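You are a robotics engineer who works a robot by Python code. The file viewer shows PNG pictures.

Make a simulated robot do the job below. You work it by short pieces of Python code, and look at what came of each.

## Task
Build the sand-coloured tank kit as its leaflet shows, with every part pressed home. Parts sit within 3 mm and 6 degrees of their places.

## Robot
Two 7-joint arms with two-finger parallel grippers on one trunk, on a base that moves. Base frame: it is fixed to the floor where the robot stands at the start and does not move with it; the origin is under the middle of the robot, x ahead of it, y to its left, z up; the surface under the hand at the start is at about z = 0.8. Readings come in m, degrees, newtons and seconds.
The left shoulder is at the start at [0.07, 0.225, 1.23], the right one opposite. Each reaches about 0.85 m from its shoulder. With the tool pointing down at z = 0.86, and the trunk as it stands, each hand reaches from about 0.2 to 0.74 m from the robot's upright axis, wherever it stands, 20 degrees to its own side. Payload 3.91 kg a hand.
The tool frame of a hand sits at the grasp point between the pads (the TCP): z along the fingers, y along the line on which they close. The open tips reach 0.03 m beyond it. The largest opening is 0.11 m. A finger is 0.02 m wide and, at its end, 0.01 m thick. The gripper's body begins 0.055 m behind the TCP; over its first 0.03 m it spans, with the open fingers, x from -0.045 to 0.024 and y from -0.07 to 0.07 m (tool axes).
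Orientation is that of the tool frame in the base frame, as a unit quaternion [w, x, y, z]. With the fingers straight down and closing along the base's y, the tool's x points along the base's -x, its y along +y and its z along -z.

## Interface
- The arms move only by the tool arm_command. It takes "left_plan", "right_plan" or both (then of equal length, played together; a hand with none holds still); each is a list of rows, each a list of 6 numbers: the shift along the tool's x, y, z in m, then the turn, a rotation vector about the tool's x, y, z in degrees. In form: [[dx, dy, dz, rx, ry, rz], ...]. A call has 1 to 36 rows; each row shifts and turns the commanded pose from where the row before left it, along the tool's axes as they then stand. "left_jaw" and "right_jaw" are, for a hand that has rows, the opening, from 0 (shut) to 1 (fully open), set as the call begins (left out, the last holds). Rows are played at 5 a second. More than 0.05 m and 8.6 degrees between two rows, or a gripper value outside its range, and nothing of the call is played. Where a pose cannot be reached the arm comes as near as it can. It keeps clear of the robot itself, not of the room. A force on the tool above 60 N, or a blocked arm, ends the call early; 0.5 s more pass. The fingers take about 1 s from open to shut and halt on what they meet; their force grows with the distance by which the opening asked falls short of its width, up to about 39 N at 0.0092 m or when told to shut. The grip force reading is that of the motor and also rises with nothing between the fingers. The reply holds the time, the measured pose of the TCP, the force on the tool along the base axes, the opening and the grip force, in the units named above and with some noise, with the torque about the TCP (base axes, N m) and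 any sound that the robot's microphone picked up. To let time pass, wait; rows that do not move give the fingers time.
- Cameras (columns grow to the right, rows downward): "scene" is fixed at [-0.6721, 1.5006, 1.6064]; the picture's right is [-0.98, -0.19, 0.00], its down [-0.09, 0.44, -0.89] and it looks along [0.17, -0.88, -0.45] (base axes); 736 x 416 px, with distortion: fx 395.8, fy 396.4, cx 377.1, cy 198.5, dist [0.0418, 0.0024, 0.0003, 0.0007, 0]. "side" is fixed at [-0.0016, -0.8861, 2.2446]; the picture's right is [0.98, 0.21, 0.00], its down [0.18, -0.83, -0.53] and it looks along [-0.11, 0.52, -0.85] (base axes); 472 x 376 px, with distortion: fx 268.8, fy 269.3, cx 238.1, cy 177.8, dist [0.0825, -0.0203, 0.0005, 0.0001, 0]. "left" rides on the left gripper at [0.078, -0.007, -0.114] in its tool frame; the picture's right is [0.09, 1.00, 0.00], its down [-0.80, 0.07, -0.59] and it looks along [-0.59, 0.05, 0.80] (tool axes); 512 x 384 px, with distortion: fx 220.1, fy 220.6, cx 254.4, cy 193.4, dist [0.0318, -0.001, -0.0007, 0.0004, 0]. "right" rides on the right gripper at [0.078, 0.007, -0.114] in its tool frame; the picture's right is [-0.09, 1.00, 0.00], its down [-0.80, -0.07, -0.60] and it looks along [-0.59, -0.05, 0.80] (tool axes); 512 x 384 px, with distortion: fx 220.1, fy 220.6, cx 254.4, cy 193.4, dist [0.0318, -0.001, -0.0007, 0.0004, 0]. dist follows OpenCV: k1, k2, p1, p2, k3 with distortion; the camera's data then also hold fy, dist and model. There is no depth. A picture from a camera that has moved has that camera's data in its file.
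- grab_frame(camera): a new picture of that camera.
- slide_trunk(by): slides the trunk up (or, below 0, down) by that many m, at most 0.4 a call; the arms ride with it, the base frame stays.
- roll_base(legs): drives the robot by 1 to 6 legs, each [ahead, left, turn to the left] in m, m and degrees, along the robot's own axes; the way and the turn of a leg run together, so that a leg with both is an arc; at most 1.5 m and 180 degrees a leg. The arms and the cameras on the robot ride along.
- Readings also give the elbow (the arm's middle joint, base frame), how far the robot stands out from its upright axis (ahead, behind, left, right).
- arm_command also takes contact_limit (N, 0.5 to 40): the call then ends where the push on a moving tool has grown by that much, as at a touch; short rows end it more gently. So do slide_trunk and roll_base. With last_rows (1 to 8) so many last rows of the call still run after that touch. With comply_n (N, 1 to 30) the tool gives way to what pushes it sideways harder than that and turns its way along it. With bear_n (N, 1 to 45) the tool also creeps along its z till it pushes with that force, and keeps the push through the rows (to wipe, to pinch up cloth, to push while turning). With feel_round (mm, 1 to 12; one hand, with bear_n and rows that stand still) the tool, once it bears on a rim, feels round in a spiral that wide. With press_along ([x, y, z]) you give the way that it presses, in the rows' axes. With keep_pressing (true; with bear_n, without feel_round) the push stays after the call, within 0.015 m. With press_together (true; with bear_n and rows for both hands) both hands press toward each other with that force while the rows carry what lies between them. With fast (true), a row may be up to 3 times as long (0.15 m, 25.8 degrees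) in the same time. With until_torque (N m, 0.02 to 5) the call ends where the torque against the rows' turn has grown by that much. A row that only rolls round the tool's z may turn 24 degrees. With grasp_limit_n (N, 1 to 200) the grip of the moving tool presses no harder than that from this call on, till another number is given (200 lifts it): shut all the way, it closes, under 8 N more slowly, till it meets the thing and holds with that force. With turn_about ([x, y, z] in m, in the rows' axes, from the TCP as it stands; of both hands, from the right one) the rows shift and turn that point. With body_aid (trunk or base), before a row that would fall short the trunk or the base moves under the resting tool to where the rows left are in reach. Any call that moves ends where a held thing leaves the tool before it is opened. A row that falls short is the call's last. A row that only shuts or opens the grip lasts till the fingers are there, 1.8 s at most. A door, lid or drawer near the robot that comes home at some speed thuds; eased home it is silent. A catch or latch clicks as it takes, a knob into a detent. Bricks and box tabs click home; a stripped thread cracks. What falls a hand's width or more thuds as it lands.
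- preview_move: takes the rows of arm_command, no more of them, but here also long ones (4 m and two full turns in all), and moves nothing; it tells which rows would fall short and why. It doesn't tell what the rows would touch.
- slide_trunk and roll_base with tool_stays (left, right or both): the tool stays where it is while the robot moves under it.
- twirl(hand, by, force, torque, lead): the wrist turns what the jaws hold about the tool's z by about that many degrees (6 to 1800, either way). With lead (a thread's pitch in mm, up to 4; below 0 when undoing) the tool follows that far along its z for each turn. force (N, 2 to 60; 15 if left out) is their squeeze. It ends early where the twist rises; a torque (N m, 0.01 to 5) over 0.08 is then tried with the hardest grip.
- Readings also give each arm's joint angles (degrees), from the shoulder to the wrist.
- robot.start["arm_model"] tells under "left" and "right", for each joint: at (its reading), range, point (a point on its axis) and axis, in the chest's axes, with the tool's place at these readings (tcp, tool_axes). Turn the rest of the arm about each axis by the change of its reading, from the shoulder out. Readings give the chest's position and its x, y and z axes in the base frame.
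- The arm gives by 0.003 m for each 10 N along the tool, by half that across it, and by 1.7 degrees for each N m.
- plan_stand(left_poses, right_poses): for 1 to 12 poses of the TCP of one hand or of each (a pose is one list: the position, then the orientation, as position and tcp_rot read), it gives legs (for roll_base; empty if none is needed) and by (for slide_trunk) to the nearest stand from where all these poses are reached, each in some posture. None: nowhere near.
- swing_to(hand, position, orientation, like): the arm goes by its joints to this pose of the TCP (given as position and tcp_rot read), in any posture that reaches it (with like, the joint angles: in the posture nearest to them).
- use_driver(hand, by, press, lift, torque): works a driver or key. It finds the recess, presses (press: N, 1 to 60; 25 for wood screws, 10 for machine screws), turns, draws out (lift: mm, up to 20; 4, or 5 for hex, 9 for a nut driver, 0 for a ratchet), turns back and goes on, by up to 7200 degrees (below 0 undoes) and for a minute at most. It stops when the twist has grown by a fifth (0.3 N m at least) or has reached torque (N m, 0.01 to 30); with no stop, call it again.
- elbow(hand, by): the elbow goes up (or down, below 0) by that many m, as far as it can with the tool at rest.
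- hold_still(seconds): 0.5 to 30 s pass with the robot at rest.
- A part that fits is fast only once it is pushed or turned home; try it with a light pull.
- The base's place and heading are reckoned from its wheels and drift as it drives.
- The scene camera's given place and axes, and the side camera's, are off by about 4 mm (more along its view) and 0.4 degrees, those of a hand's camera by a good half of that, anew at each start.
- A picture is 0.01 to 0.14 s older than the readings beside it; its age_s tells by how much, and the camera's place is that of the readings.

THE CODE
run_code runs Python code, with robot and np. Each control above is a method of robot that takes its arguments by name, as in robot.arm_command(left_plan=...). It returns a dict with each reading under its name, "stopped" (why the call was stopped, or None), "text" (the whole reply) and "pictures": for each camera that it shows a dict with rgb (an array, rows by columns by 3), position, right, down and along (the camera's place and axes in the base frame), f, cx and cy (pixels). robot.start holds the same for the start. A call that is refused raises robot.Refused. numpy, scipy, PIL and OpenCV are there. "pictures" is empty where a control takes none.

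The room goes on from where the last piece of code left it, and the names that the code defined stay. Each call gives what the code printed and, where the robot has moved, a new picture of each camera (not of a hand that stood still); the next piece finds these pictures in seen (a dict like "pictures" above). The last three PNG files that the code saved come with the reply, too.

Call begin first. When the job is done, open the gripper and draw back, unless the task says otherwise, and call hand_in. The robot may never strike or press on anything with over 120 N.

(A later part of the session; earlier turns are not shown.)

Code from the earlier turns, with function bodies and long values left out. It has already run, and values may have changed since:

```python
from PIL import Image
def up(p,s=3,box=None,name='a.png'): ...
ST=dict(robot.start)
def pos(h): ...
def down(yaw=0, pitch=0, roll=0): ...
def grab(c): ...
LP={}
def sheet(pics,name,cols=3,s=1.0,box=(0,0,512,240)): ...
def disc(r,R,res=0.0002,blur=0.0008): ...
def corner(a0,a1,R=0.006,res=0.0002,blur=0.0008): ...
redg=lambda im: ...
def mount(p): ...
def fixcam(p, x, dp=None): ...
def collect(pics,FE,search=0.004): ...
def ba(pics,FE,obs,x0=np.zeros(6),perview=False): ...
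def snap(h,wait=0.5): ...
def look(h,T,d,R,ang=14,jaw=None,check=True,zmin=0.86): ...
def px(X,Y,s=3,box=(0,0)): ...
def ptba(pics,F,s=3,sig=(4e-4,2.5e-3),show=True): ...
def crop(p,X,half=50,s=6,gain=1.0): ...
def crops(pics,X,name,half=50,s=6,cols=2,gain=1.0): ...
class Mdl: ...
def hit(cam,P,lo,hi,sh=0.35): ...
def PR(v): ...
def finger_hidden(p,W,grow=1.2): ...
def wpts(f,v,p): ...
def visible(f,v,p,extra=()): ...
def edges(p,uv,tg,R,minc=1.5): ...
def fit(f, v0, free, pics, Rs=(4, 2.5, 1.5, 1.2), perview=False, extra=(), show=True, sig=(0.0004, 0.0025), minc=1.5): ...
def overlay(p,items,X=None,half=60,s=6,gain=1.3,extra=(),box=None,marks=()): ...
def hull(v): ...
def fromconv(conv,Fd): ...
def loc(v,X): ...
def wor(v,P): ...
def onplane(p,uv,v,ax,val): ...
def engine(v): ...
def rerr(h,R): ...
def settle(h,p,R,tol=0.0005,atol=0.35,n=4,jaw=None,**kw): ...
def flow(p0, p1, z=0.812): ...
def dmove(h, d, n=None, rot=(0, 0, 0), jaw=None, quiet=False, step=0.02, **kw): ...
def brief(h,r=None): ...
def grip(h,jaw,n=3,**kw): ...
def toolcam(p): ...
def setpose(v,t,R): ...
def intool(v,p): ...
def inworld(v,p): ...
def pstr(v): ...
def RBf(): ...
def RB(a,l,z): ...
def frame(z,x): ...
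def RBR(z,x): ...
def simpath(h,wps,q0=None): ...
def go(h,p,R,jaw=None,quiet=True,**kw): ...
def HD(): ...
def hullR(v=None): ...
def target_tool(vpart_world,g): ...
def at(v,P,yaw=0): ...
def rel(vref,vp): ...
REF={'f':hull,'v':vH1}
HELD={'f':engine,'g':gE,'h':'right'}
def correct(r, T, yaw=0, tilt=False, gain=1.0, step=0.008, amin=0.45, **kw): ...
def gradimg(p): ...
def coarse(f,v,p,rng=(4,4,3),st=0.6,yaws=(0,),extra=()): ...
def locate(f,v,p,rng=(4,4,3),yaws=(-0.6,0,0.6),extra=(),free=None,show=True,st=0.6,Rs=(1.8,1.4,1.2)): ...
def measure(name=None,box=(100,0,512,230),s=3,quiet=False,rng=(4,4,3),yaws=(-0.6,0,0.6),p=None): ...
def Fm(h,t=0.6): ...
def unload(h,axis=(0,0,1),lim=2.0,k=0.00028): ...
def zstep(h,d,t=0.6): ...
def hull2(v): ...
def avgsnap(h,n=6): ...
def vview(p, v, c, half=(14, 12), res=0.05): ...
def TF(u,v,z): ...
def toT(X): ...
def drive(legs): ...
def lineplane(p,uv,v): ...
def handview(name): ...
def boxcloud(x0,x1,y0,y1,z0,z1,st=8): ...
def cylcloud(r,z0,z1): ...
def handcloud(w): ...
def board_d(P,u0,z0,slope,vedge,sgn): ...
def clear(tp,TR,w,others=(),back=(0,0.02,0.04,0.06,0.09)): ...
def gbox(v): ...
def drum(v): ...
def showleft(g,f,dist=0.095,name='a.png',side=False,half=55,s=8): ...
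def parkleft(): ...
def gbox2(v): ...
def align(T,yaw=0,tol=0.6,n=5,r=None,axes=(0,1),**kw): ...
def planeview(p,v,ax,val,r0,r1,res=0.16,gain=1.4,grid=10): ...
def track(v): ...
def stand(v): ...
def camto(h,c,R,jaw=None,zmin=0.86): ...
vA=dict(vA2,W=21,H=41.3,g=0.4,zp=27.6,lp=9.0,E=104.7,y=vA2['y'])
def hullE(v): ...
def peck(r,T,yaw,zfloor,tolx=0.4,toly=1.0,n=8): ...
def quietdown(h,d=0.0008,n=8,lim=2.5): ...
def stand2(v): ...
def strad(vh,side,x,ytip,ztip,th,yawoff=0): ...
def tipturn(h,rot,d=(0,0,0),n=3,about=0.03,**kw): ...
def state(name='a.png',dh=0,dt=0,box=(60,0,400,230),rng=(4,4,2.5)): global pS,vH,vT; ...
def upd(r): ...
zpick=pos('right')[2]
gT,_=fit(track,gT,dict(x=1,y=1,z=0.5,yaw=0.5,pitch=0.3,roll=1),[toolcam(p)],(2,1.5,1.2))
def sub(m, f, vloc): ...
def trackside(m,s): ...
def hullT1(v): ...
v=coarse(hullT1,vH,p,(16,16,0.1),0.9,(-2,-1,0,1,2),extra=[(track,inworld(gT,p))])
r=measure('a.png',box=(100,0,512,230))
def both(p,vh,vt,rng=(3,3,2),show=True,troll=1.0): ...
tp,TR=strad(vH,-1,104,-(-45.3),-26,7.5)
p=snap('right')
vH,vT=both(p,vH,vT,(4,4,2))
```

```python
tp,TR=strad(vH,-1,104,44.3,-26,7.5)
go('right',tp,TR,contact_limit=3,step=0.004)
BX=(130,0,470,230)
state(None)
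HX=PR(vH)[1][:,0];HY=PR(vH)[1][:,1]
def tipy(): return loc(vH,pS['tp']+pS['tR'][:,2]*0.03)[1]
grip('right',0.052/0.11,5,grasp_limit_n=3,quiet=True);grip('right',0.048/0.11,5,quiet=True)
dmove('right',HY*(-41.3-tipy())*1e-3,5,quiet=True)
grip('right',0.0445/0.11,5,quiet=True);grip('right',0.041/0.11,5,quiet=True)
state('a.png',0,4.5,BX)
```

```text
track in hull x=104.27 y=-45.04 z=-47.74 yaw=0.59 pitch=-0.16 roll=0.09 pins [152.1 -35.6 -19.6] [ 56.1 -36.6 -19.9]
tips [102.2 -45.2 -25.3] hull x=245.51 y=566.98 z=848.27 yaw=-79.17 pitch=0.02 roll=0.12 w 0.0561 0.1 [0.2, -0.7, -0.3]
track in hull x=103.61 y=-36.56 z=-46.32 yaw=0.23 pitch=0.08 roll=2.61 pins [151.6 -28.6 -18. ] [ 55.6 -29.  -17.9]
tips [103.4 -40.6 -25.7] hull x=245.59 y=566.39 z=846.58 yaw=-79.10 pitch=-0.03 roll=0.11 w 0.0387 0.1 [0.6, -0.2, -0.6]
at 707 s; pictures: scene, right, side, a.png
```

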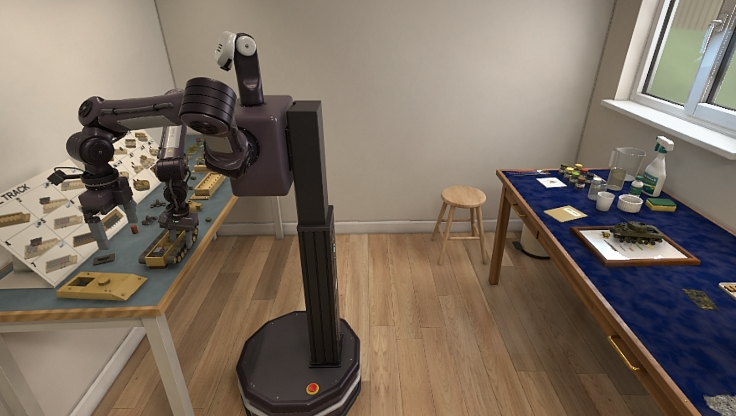

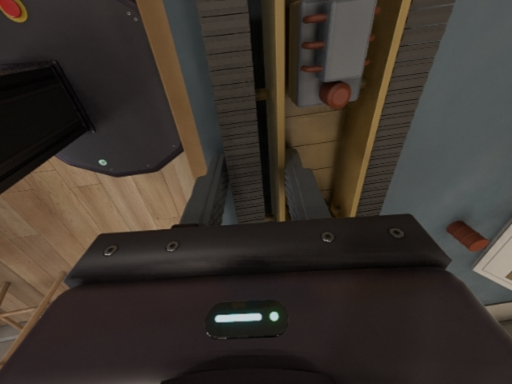

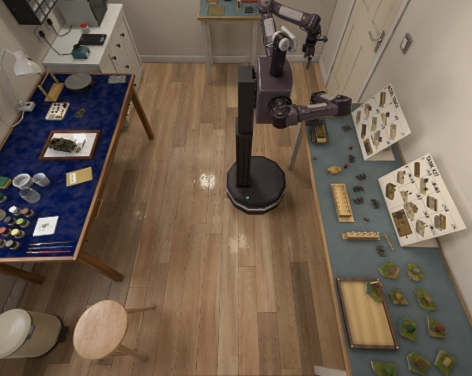

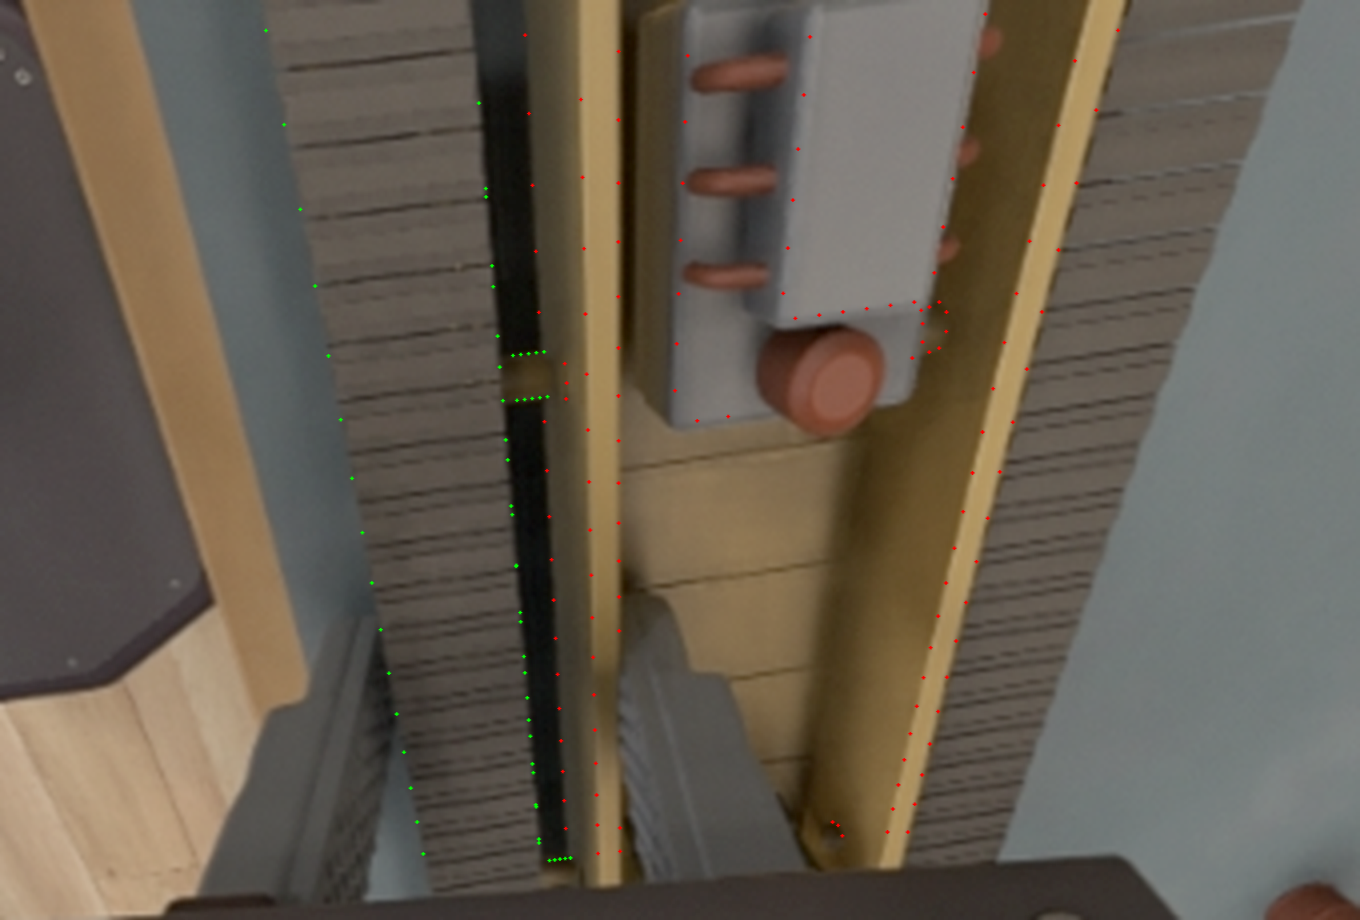

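```python
dmove('right',HY*0.0012,3,quiet=True)
grip('right',0.033/0.11,7,grasp_limit_n=3)
state('a.png',-1.5,3.5,BX,rng=(3,3,2))
```

```text
right p=[0.2214 0.4565 0.8506] z=[ 0.128  0.024 -0.991] yaw=281.1 F=[-0.4, -0.2, 0.2] M=[-0.03, 0.01, -0.01] w=0.0339 gf=0.0
track in hull x=101.27 y=-31.63 z=-46.02 yaw=-0.83 pitch=0.06 roll=3.54 pins [149.4 -25.1 -17.6] [ 53.4 -23.7 -17.5]
tips [102.8 -37.2 -26.5] hull x=242.42 y=565.34 z=848.14 yaw=-78.43 pitch=-0.04 roll=-0.13 w 0.037 0.0 [0.5, -0.2, 0.0]
at 712 s; pictures: scene, side, a.png
```

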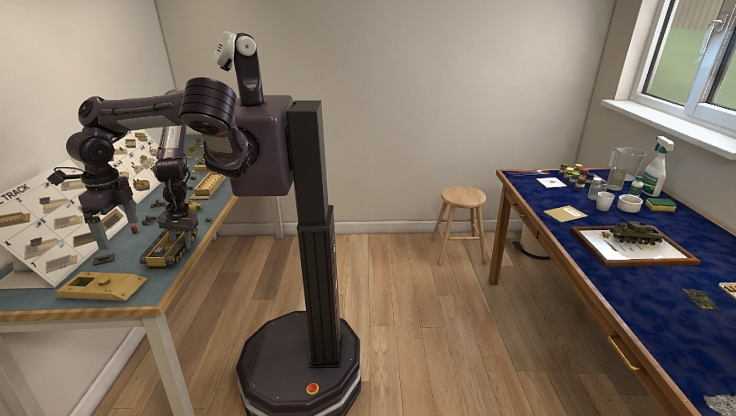

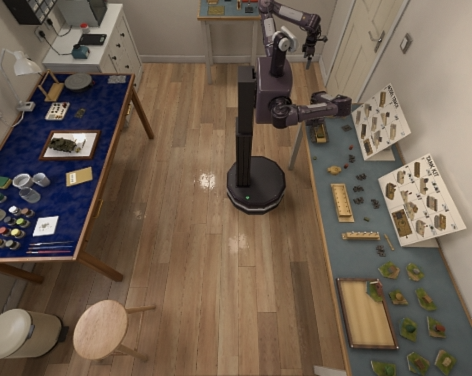

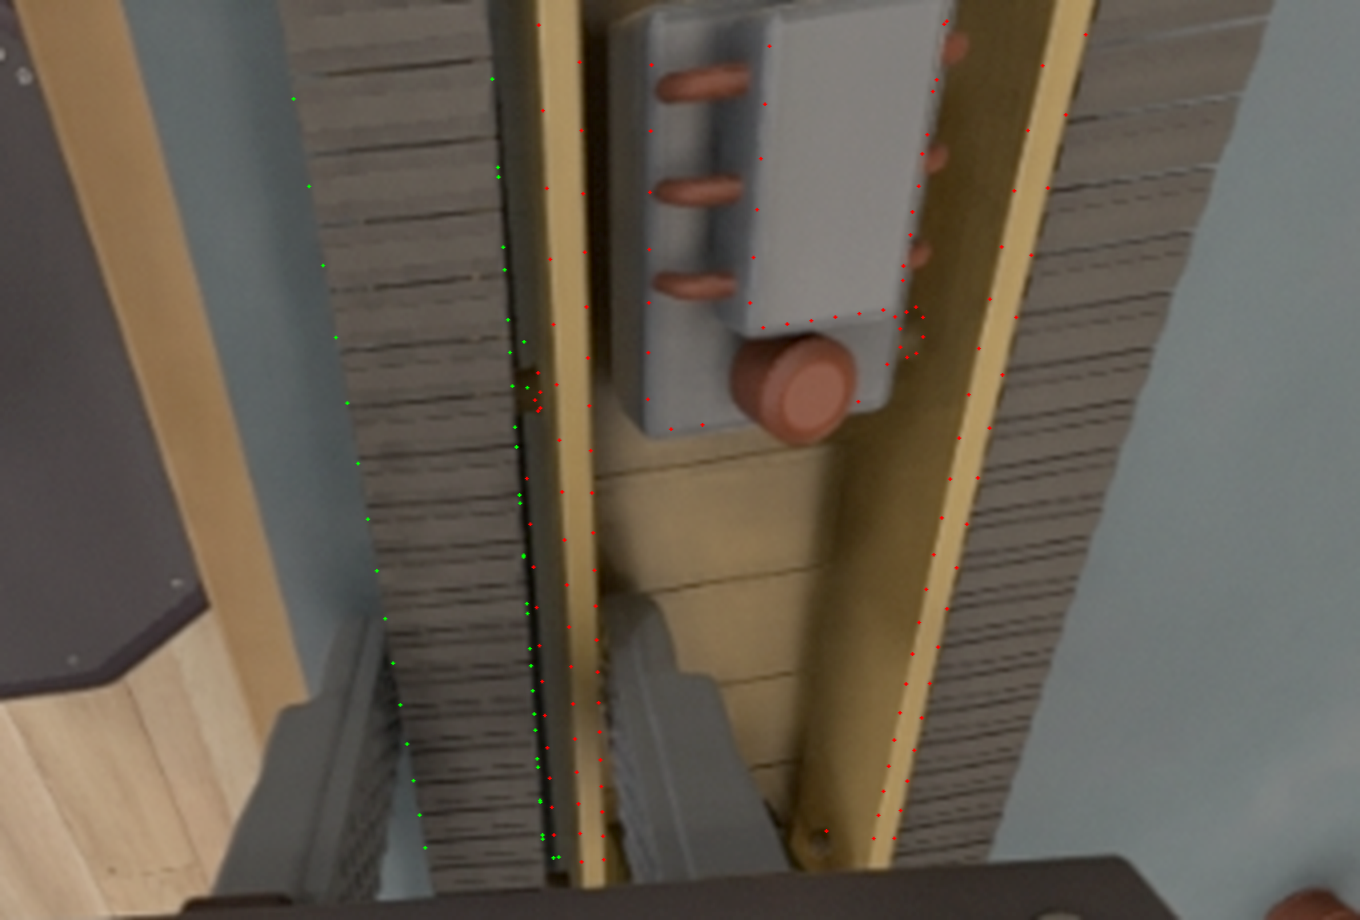

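```python
HX=PR(vH)[1][:,0];HY=PR(vH)[1][:,1]
vT=dict(vT,**at(vH,(104,-32,-46),0))
tipturn('right',HX*-7.4,HY*0.001+np.array([0,0,0.001]),n=8,about=0.018)
grip('right',0.0,8,grasp_limit_n=4)
grip('right',0.0,5,grasp_limit_n=20)
vT=dict(vT,**at(vH,(104,-29.9,-44),0))
state('b.png',0,0,BX,rng=(3,3,2))
```

```text
>> heard: snap
right p=[0.2257 0.4583 0.8519] z=[ 0.004  0.002 -1.   ] yaw=281.1 F=[0.0, -0.4, 1.2] M=[0.0, 0.0, 0.05] w=0.0252 gf=5.6 | heard: snap
right p=[0.2258 0.4583 0.8519] z=[ 0.001  0.002 -1.   ] yaw=281.1 F=[0.5, 0.2, 1.7] M=[-0.03, -0.08, 0.01] w=0.0246 gf=18.2
track in hull x=104.25 y=-28.67 z=-42.56 yaw=-0.00 pitch=-0.20 roll=-0.24 pins [152.2 -19.6 -14.4] [ 56.2 -19.5 -14.8]
tips [102.8 -37.2 -24.6] hull x=241.73 y=566.47 z=846.74 yaw=-78.46 pitch=0.11 roll=0.12 w 0.0246 18.1 [0.7, 1.0, 2.2]
at 722 s; pictures: scene, right, side, b.png
```

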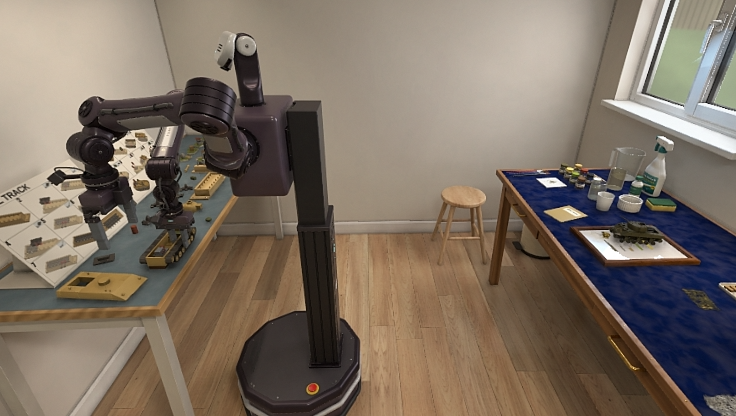

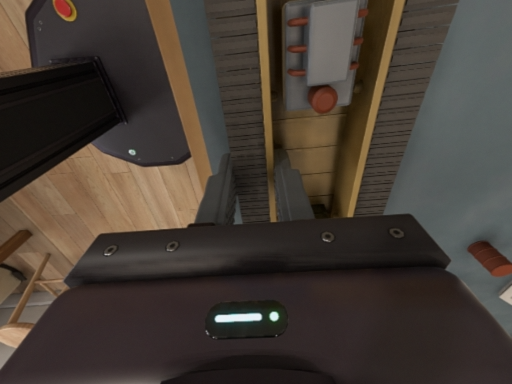

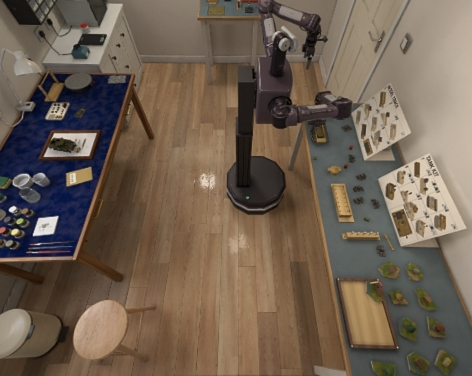

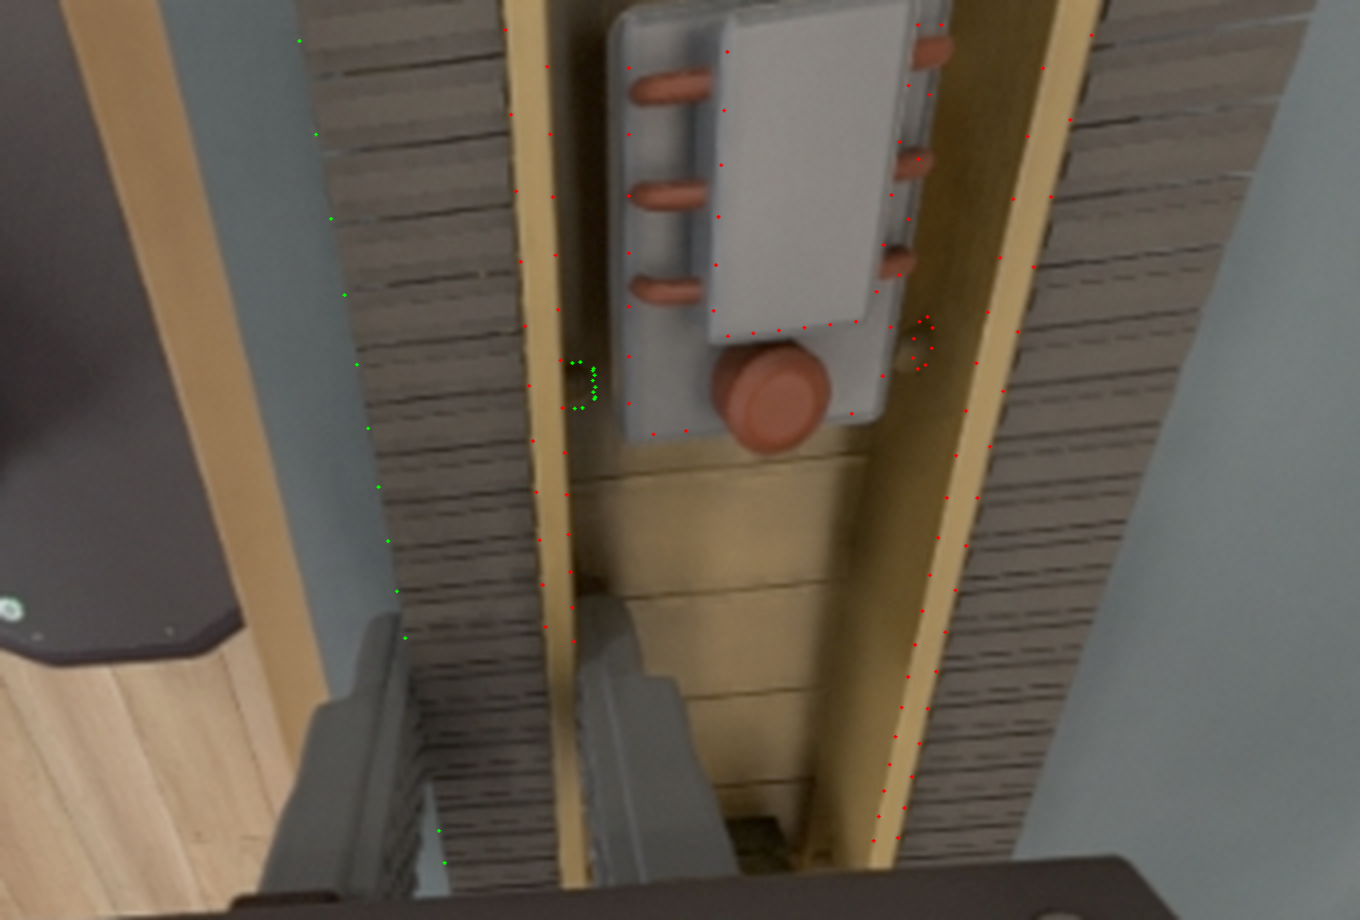

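```python
grip('right',0.038/0.11,5)
dmove('right',(0,0,0.035),10,quiet=True);dmove('right',(0,0,0.05),3,quiet=True)
Rv=down(vH['yaw']+270,-12)
go('right',wor(vH,(104,-10,110)),Rv,jaw=1)
p1=camto('right',wor(vH,(104,0,185)),Rv)
vH=locate(hullT1,dict(vH,pitch=0,roll=0),p1)
for s in(1,-1):
    vt=dict(vA,**at(vH,(104,s*29.5,-44),180 if s>0 else 0))
    vt=locate(track,vt,p1,(2,2,1),extra=[(hullE,vH)],free=dict(x=3,y=3,z=1,yaw=1));print(pstr(rel(vH,vt)))
Image.fromarray(planeview(p1,vH,2,-2,(-15,225),(-62,62),0.16)).save('a.png')
```

```text
right p=[0.2268 0.4586 0.8509] z=[ 0.  0. -1.] yaw=280.7 F=[-1.2, 1.2, -0.1] M=[0.0, 0.0, 0.0] w=0.0377 gf=0.0
n 291 med px 0.12 x=243.20(0.04) y=566.72(0.08) z=846.54(0.15) yaw=-78.66(0.02) pitch=0.18(0.08) roll=0.03(0.12)
n 45 med px 0.14 x=292.72(0.08) y=470.94(0.07) z=802.65(0.14) yaw=101.39(0.08)
x=103.78 y=29.69 z=-43.59 yaw=-179.95 pitch=-0.00 roll=0.00
n 41 med px 0.15 x=234.84(0.09) y=459.23(0.09) z=802.96(0.15) yaw=-78.71(0.11)
x=103.87 y=-29.36 z=-43.24 yaw=-0.05 pitch=-0.00 roll=0.00
at 734 s; pictures: scene, right, side, a.png
```

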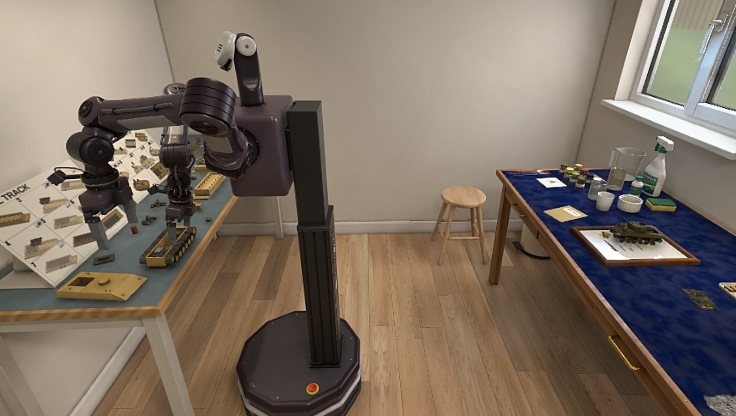

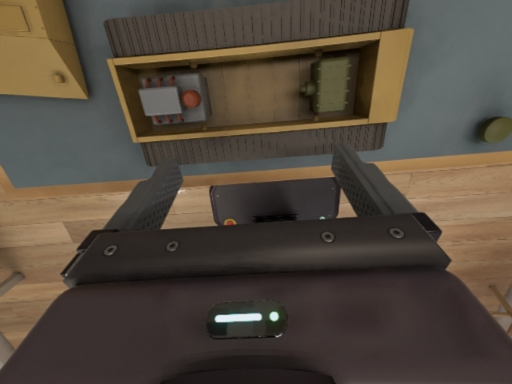

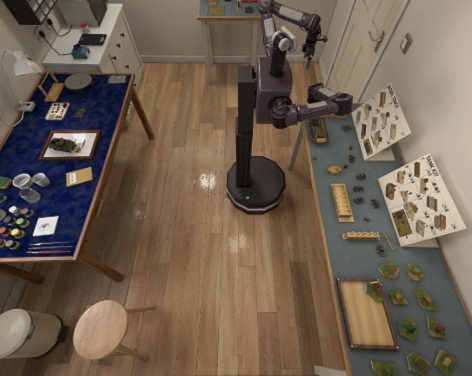

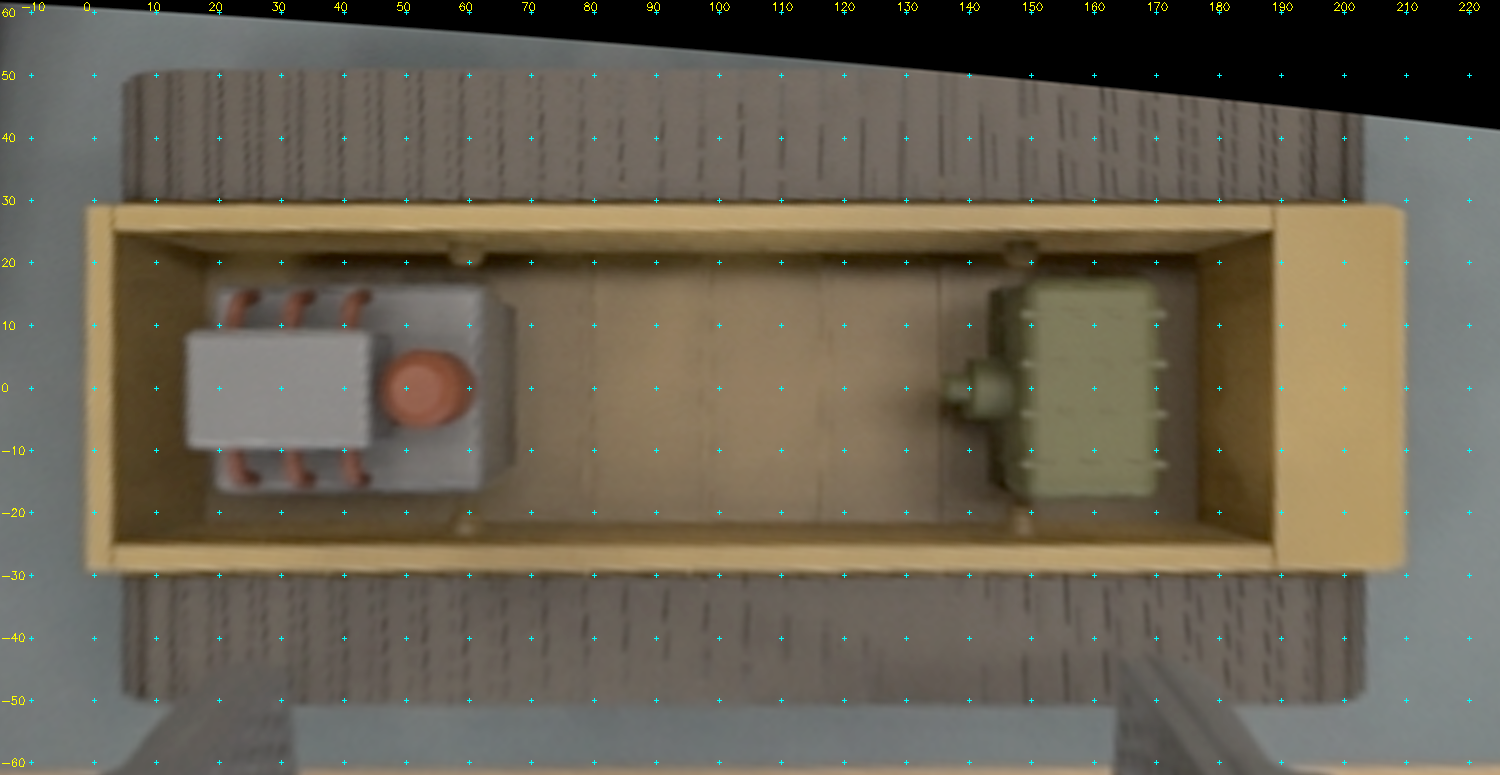

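```python
import inspect
for k in 'abcdef':
    print(k,type(LP[k]), LP[k].keys() if isinstance(LP[k],dict) else None)
sheet([LP[k] for k in 'bc'],'a.png',cols=1,s=2.4,box=(0,0,512,260))
sheet([LP[k] for k in 'de'],'b.png',cols=1,s=2.4,box=(0,0,512,260))
sheet([LP[k] for k in 'fa'],'c.png',cols=1,s=2.4,box=(0,0,512,260))
```

```text
a <class 'dict'> dict_keys(['position', 'right', 'down', 'along', 'f', 'cx', 'cy', 'fy', 'dist', 'model', 'age_s', 'rgb'])
b <class 'dict'> dict_keys(['position', 'right', 'down', 'along', 'f', 'cx', 'cy', 'fy', 'dist', 'model', 'age_s', 'rgb'])
c <class 'dict'> dict_keys(['position', 'right', 'down', 'along', 'f', 'cx', 'cy', 'fy', 'dist', 'model', 'age_s', 'rgb'])
d <class 'dict'> dict_keys(['position', 'right', 'down', 'along', 'f', 'cx', 'cy', 'fy', 'dist', 'model', 'age_s', 'rgb'])
e <class 'dict'> dict_keys(['position', 'right', 'down', 'along', 'f', 'cx', 'cy', 'fy', 'dist', 'model', 'age_s', 'rgb'])
f <class 'dict'> dict_keys(['position', 'right', 'down', 'along', 'f', 'cx', 'cy', 'fy', 'dist', 'model', 'age_s', 'rgb'])
at 734 s; pictures: a.png, b.png, c.png
```

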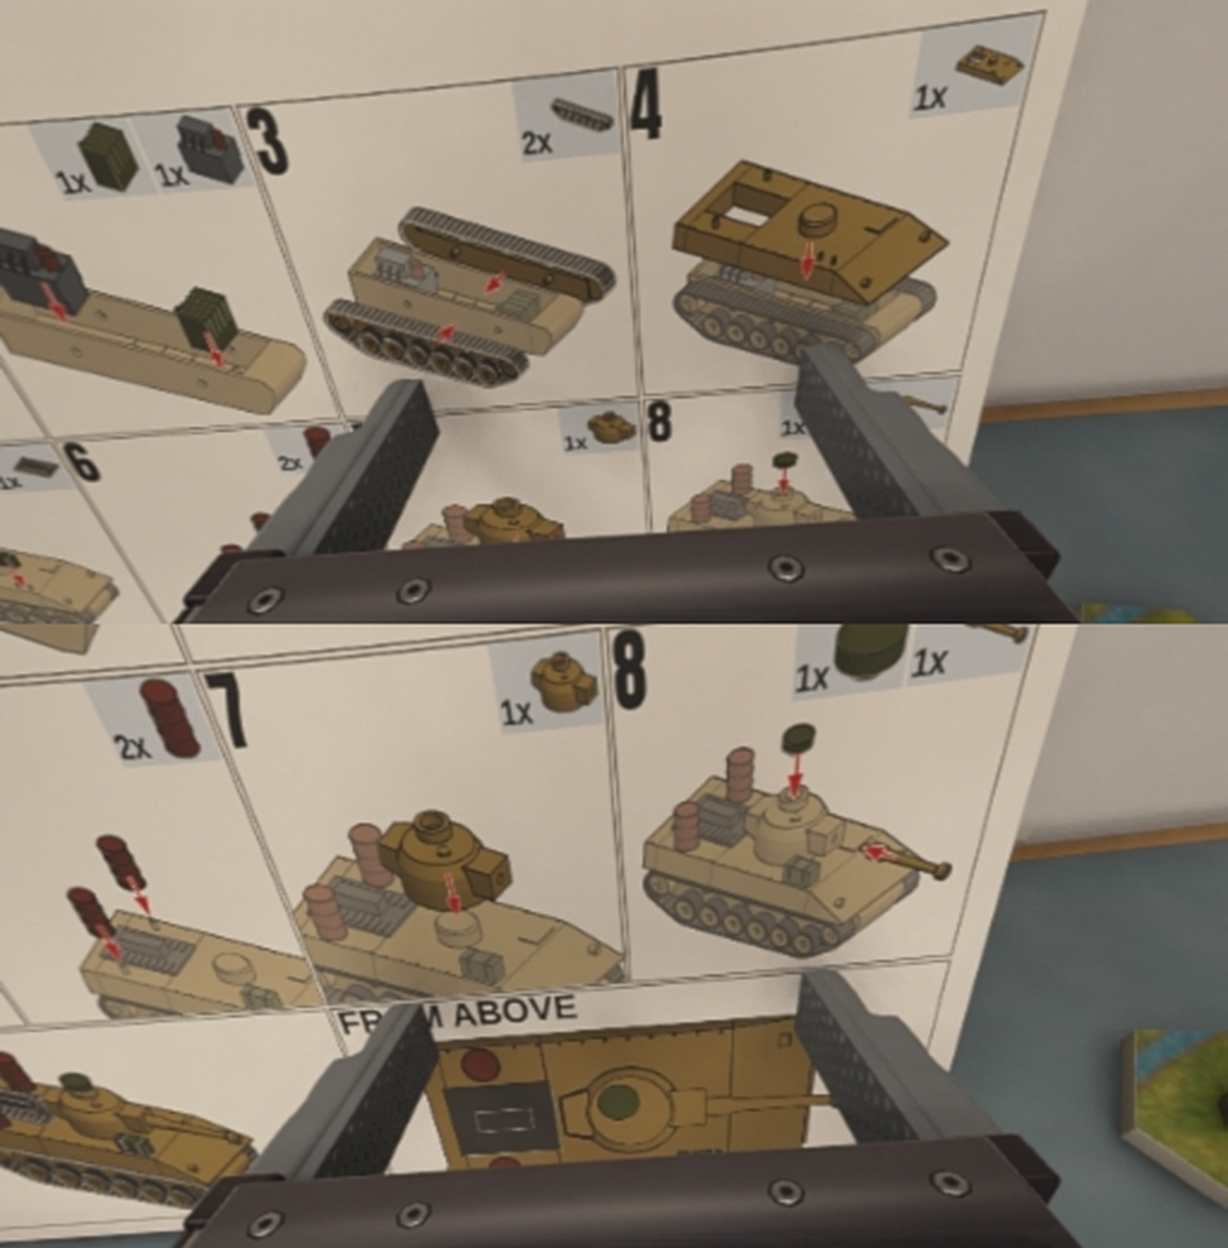

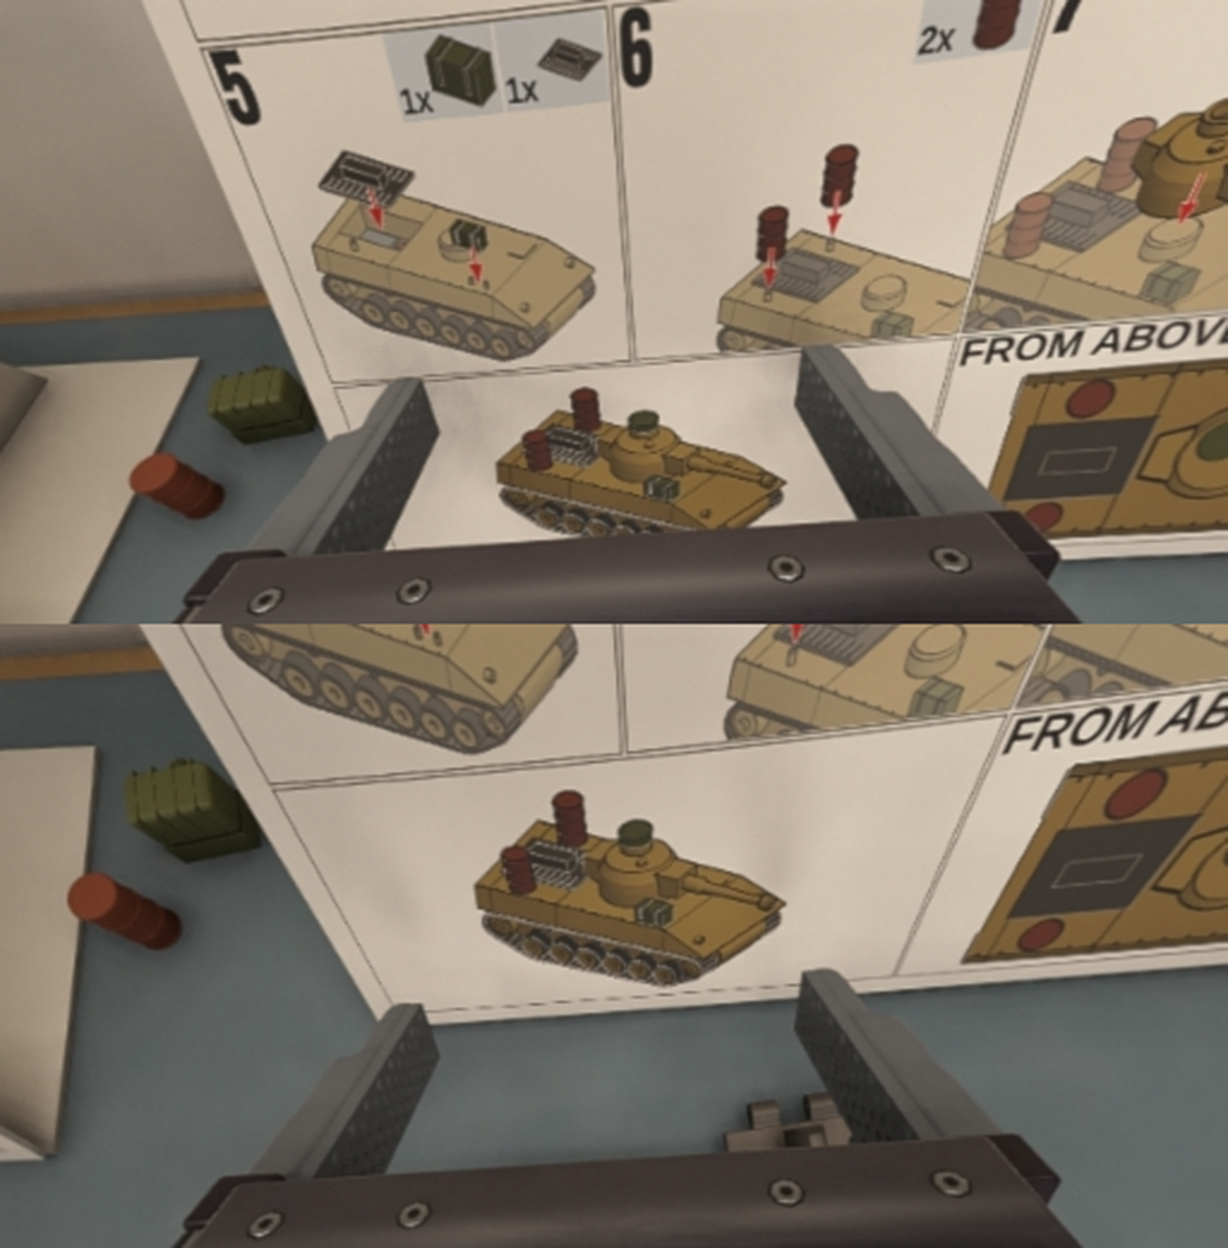

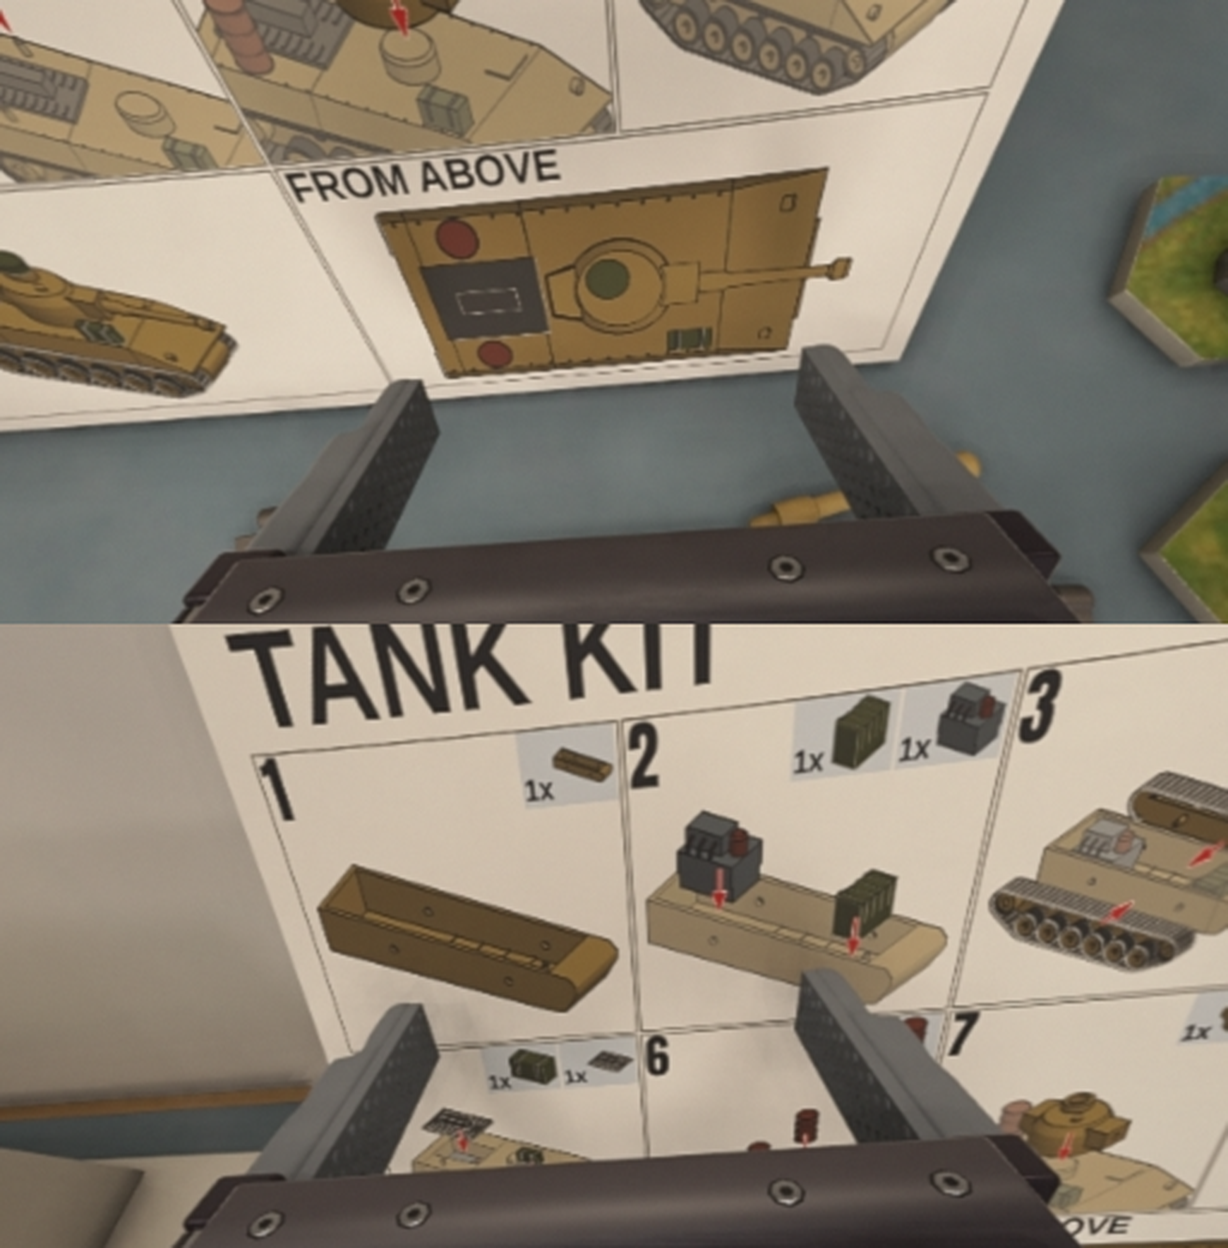

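```python
print(pos('right'),pos('left'),ST['robot x, y, heading'])
print({k:v for k,v in ST.items() if k not in('text','pictures')})
ps=grab('side');pc=grab('scene');pl=grab('left');pr=grab('right')
up(ps['rgb'],3,None,'a.png');up(pc['rgb'],2,None,'b.png')
sheet([pl,pr],'c.png',cols=2,s=1.6,box=(0,0,512,384))
```

```text
[0.2117 0.4593 0.9028] [0.0966 0.7969 1.121 ] [-0.1259, 0.3531, 10.8]
{'stopped': None, 'time_s': 733.7, 'left_position': [0.0966, 0.7969, 1.121], 'left_tcp_rot': [0.0, 0.995, 0.096, 0.002], 'left_force': [0.2, 0.6, 0.8], 'left_moment': [-0.01, 0.0, -0.01], 'left_grip_width': 0.11, 'left_grip_force': 0.1, 'left_joint angles': [24.1, 132.5, -11.9, 131.2, -73.9, 39.1, -56.7], 'left_elbow': [-0.2049, 0.7938, 1.42], 'right_position': [0.2117, 0.4593, 0.9028], 'right_tcp_rot': [-0.011, 0.989, 0.102, 0.102], 'right_force': [0.3, -0.6, 0.5], 'right_moment': [0.02, -0.01, 0.0], 'right_grip_width': 0.1098, 'right_grip_force': 0.0, 'right_joint angles': [102.8, 0.1, -112.7, 112.1, -68.4, -7.6, 19.8], 'right_elbow': [0.2721, 0.2149, 1.2863], 'trunk travel left (down, up)': [-0.723, 0.217], 'robot x, y, heading': [-0.1259, 0.3531, 10.8], 'stands out': [0.436, 0.265, 0.531, 0.285], 'chest position': [-0.1212, 0.353, 1.2277], 'chest axes': [[0.9813, 0.1923, -0.0028], [-0.1923, 0.9813, -0.0019], [0.0024, 0.0025, 1.0]], 'arm_model': {'left': {'at': [18.06, 131.43, -3.02, 124.33, -79.73, 42.23, 120.41], 'range': [[-66.0, 170.0], [-23.0, 147.0], [-147.0, 147.0], [2.0, 144.0], [-84.0, 84.0], [-115.0, 115.0], [-172.0, 172.0]], 'point': [[0.0665, 0.1525, 0.0007], [0.0665, 0.2225, 0.0008], [0.0478, 0.2899, 0.0575], [0.0236, 0.4478, 0.1953], [0.2904, 0.3483, 0.1723], [0.3162, 0.3919, 0.1169], [0.3165, 0.392, 0.0619]], 'axis': [[0.0, -1.0, -0.002], [0.9499, -0.0006, 0.3127],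 [0.2069, -0.7485, -0.63], [0.1841, 0.6622, -0.7264], [-0.371, -0.6375, -0.6752], [-0.8628, 0.5055, -0.0032], [-0.005, -0.0021, 1.0]], 'slides': [False, False, False, False, False, False, False], 'tcp': [0.3171, 0.3923, -0.0731], 'tool_axes': [[-1.0, -0.0008, -0.005], [-0.0008, 1.0, 0.0021], [0.005, 0.0021, -1.0]]}, 'right': {'at': [146.37, -2.87, -123.66, 91.96, -49.74, 54.91, -172.09], 'range': [[-66.0, 170.0], [-23.0, 147.0], [-147.0, 147.0], [2.0, 144.0], [-84.0, 84.0], [-115.0, 115.0], [-172.0, 172.0]], 'point': [[0.0665, -0.1575, 0.0001], [0.0665, -0.2275, -0.0001], [0.116, -0.2231, 0.0749], [0.2405, -0.1963, 0.2432], [0.3716, 0.0417, 0.155], [0.4326, 0.0503, 0.1122], [0.4328, 0.0505, 0.0572]], 'axis': [[0.0, -1.0, -0.002], [0.8343, 0.0011, -0.5514], [0.5507, 0.0484, 0.8333], [-0.7096, 0.5528, 0.4369], [0.5654, 0.0768, 0.8212], [-0.1378, 0.9905, 0.0023], [0.0049, 0.003, -1.0]], 'slides': [False, False, False, False, False, False, False], 'tcp': [0.4335, 0.0509, -0.0778], 'tool_axes': [[-1.0, -0.0001, -0.0049], [-0.0001, 1.0, 0.003], [0.0049, 0.003, -1.0]]}}, "right joints allow a turn about the tool's z of": [150.0, -190.0], 'taken': '', 'left_mean force': [-0.04, 0.02, 0.18], 'right_mean force': [0.41, 0.18, -0.01], 'stopped in row 11 (right hand)': "the force on the tool changed by as much as was asked; the commanded pose now lies on the row's line, as far along as the tool got", "left joints allow a turn about the tool's z of": [120.0, -230.0], 'stopped in row 3 (right hand)': "the force on the tool changed by as much as was asked; the commanded pose now lies on the row's line, as far along as the tool got", 'the right tool went since the first touch': [0.0025, 0.001, 0.0], 'stopped in row 7 (right hand)': "the force on the tool changed by as much as was asked;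 the commanded pose now lies on the row's line, as far along as the tool got", 'stopped in row 12 (right hand)': "the force on the tool changed by as much as was asked; the commanded pose now lies on the row's line, as far along as the tool got", 'stopped in row 14 (right hand)': "the force on the tool changed by as much as was asked; the commanded pose now lies on the row's line, as far along as the tool got", 'stopped in row 6 (right hand)': "the force on the tool changed by as much as was asked; the commanded pose now lies on the row's line, as far along as the tool got", 'stopped in row 5 (right hand)': "the force on the tool changed by as much as was asked; the commanded pose now lies on the row's line, as far along as the tool got", 'heard': 'snap', 'stopped in row 10 (right hand)': "the force on the tool changed by as much as was asked; the commanded pose now lies on the row's line, as far along as the tool got", 'stopped in row 2 (right hand)': "the force on the tool changed by as much as was asked; the commanded pose now lies on the row's line, as far along as the tool got"}
at 734 s; pictures: a.png, b.png, c.png
```

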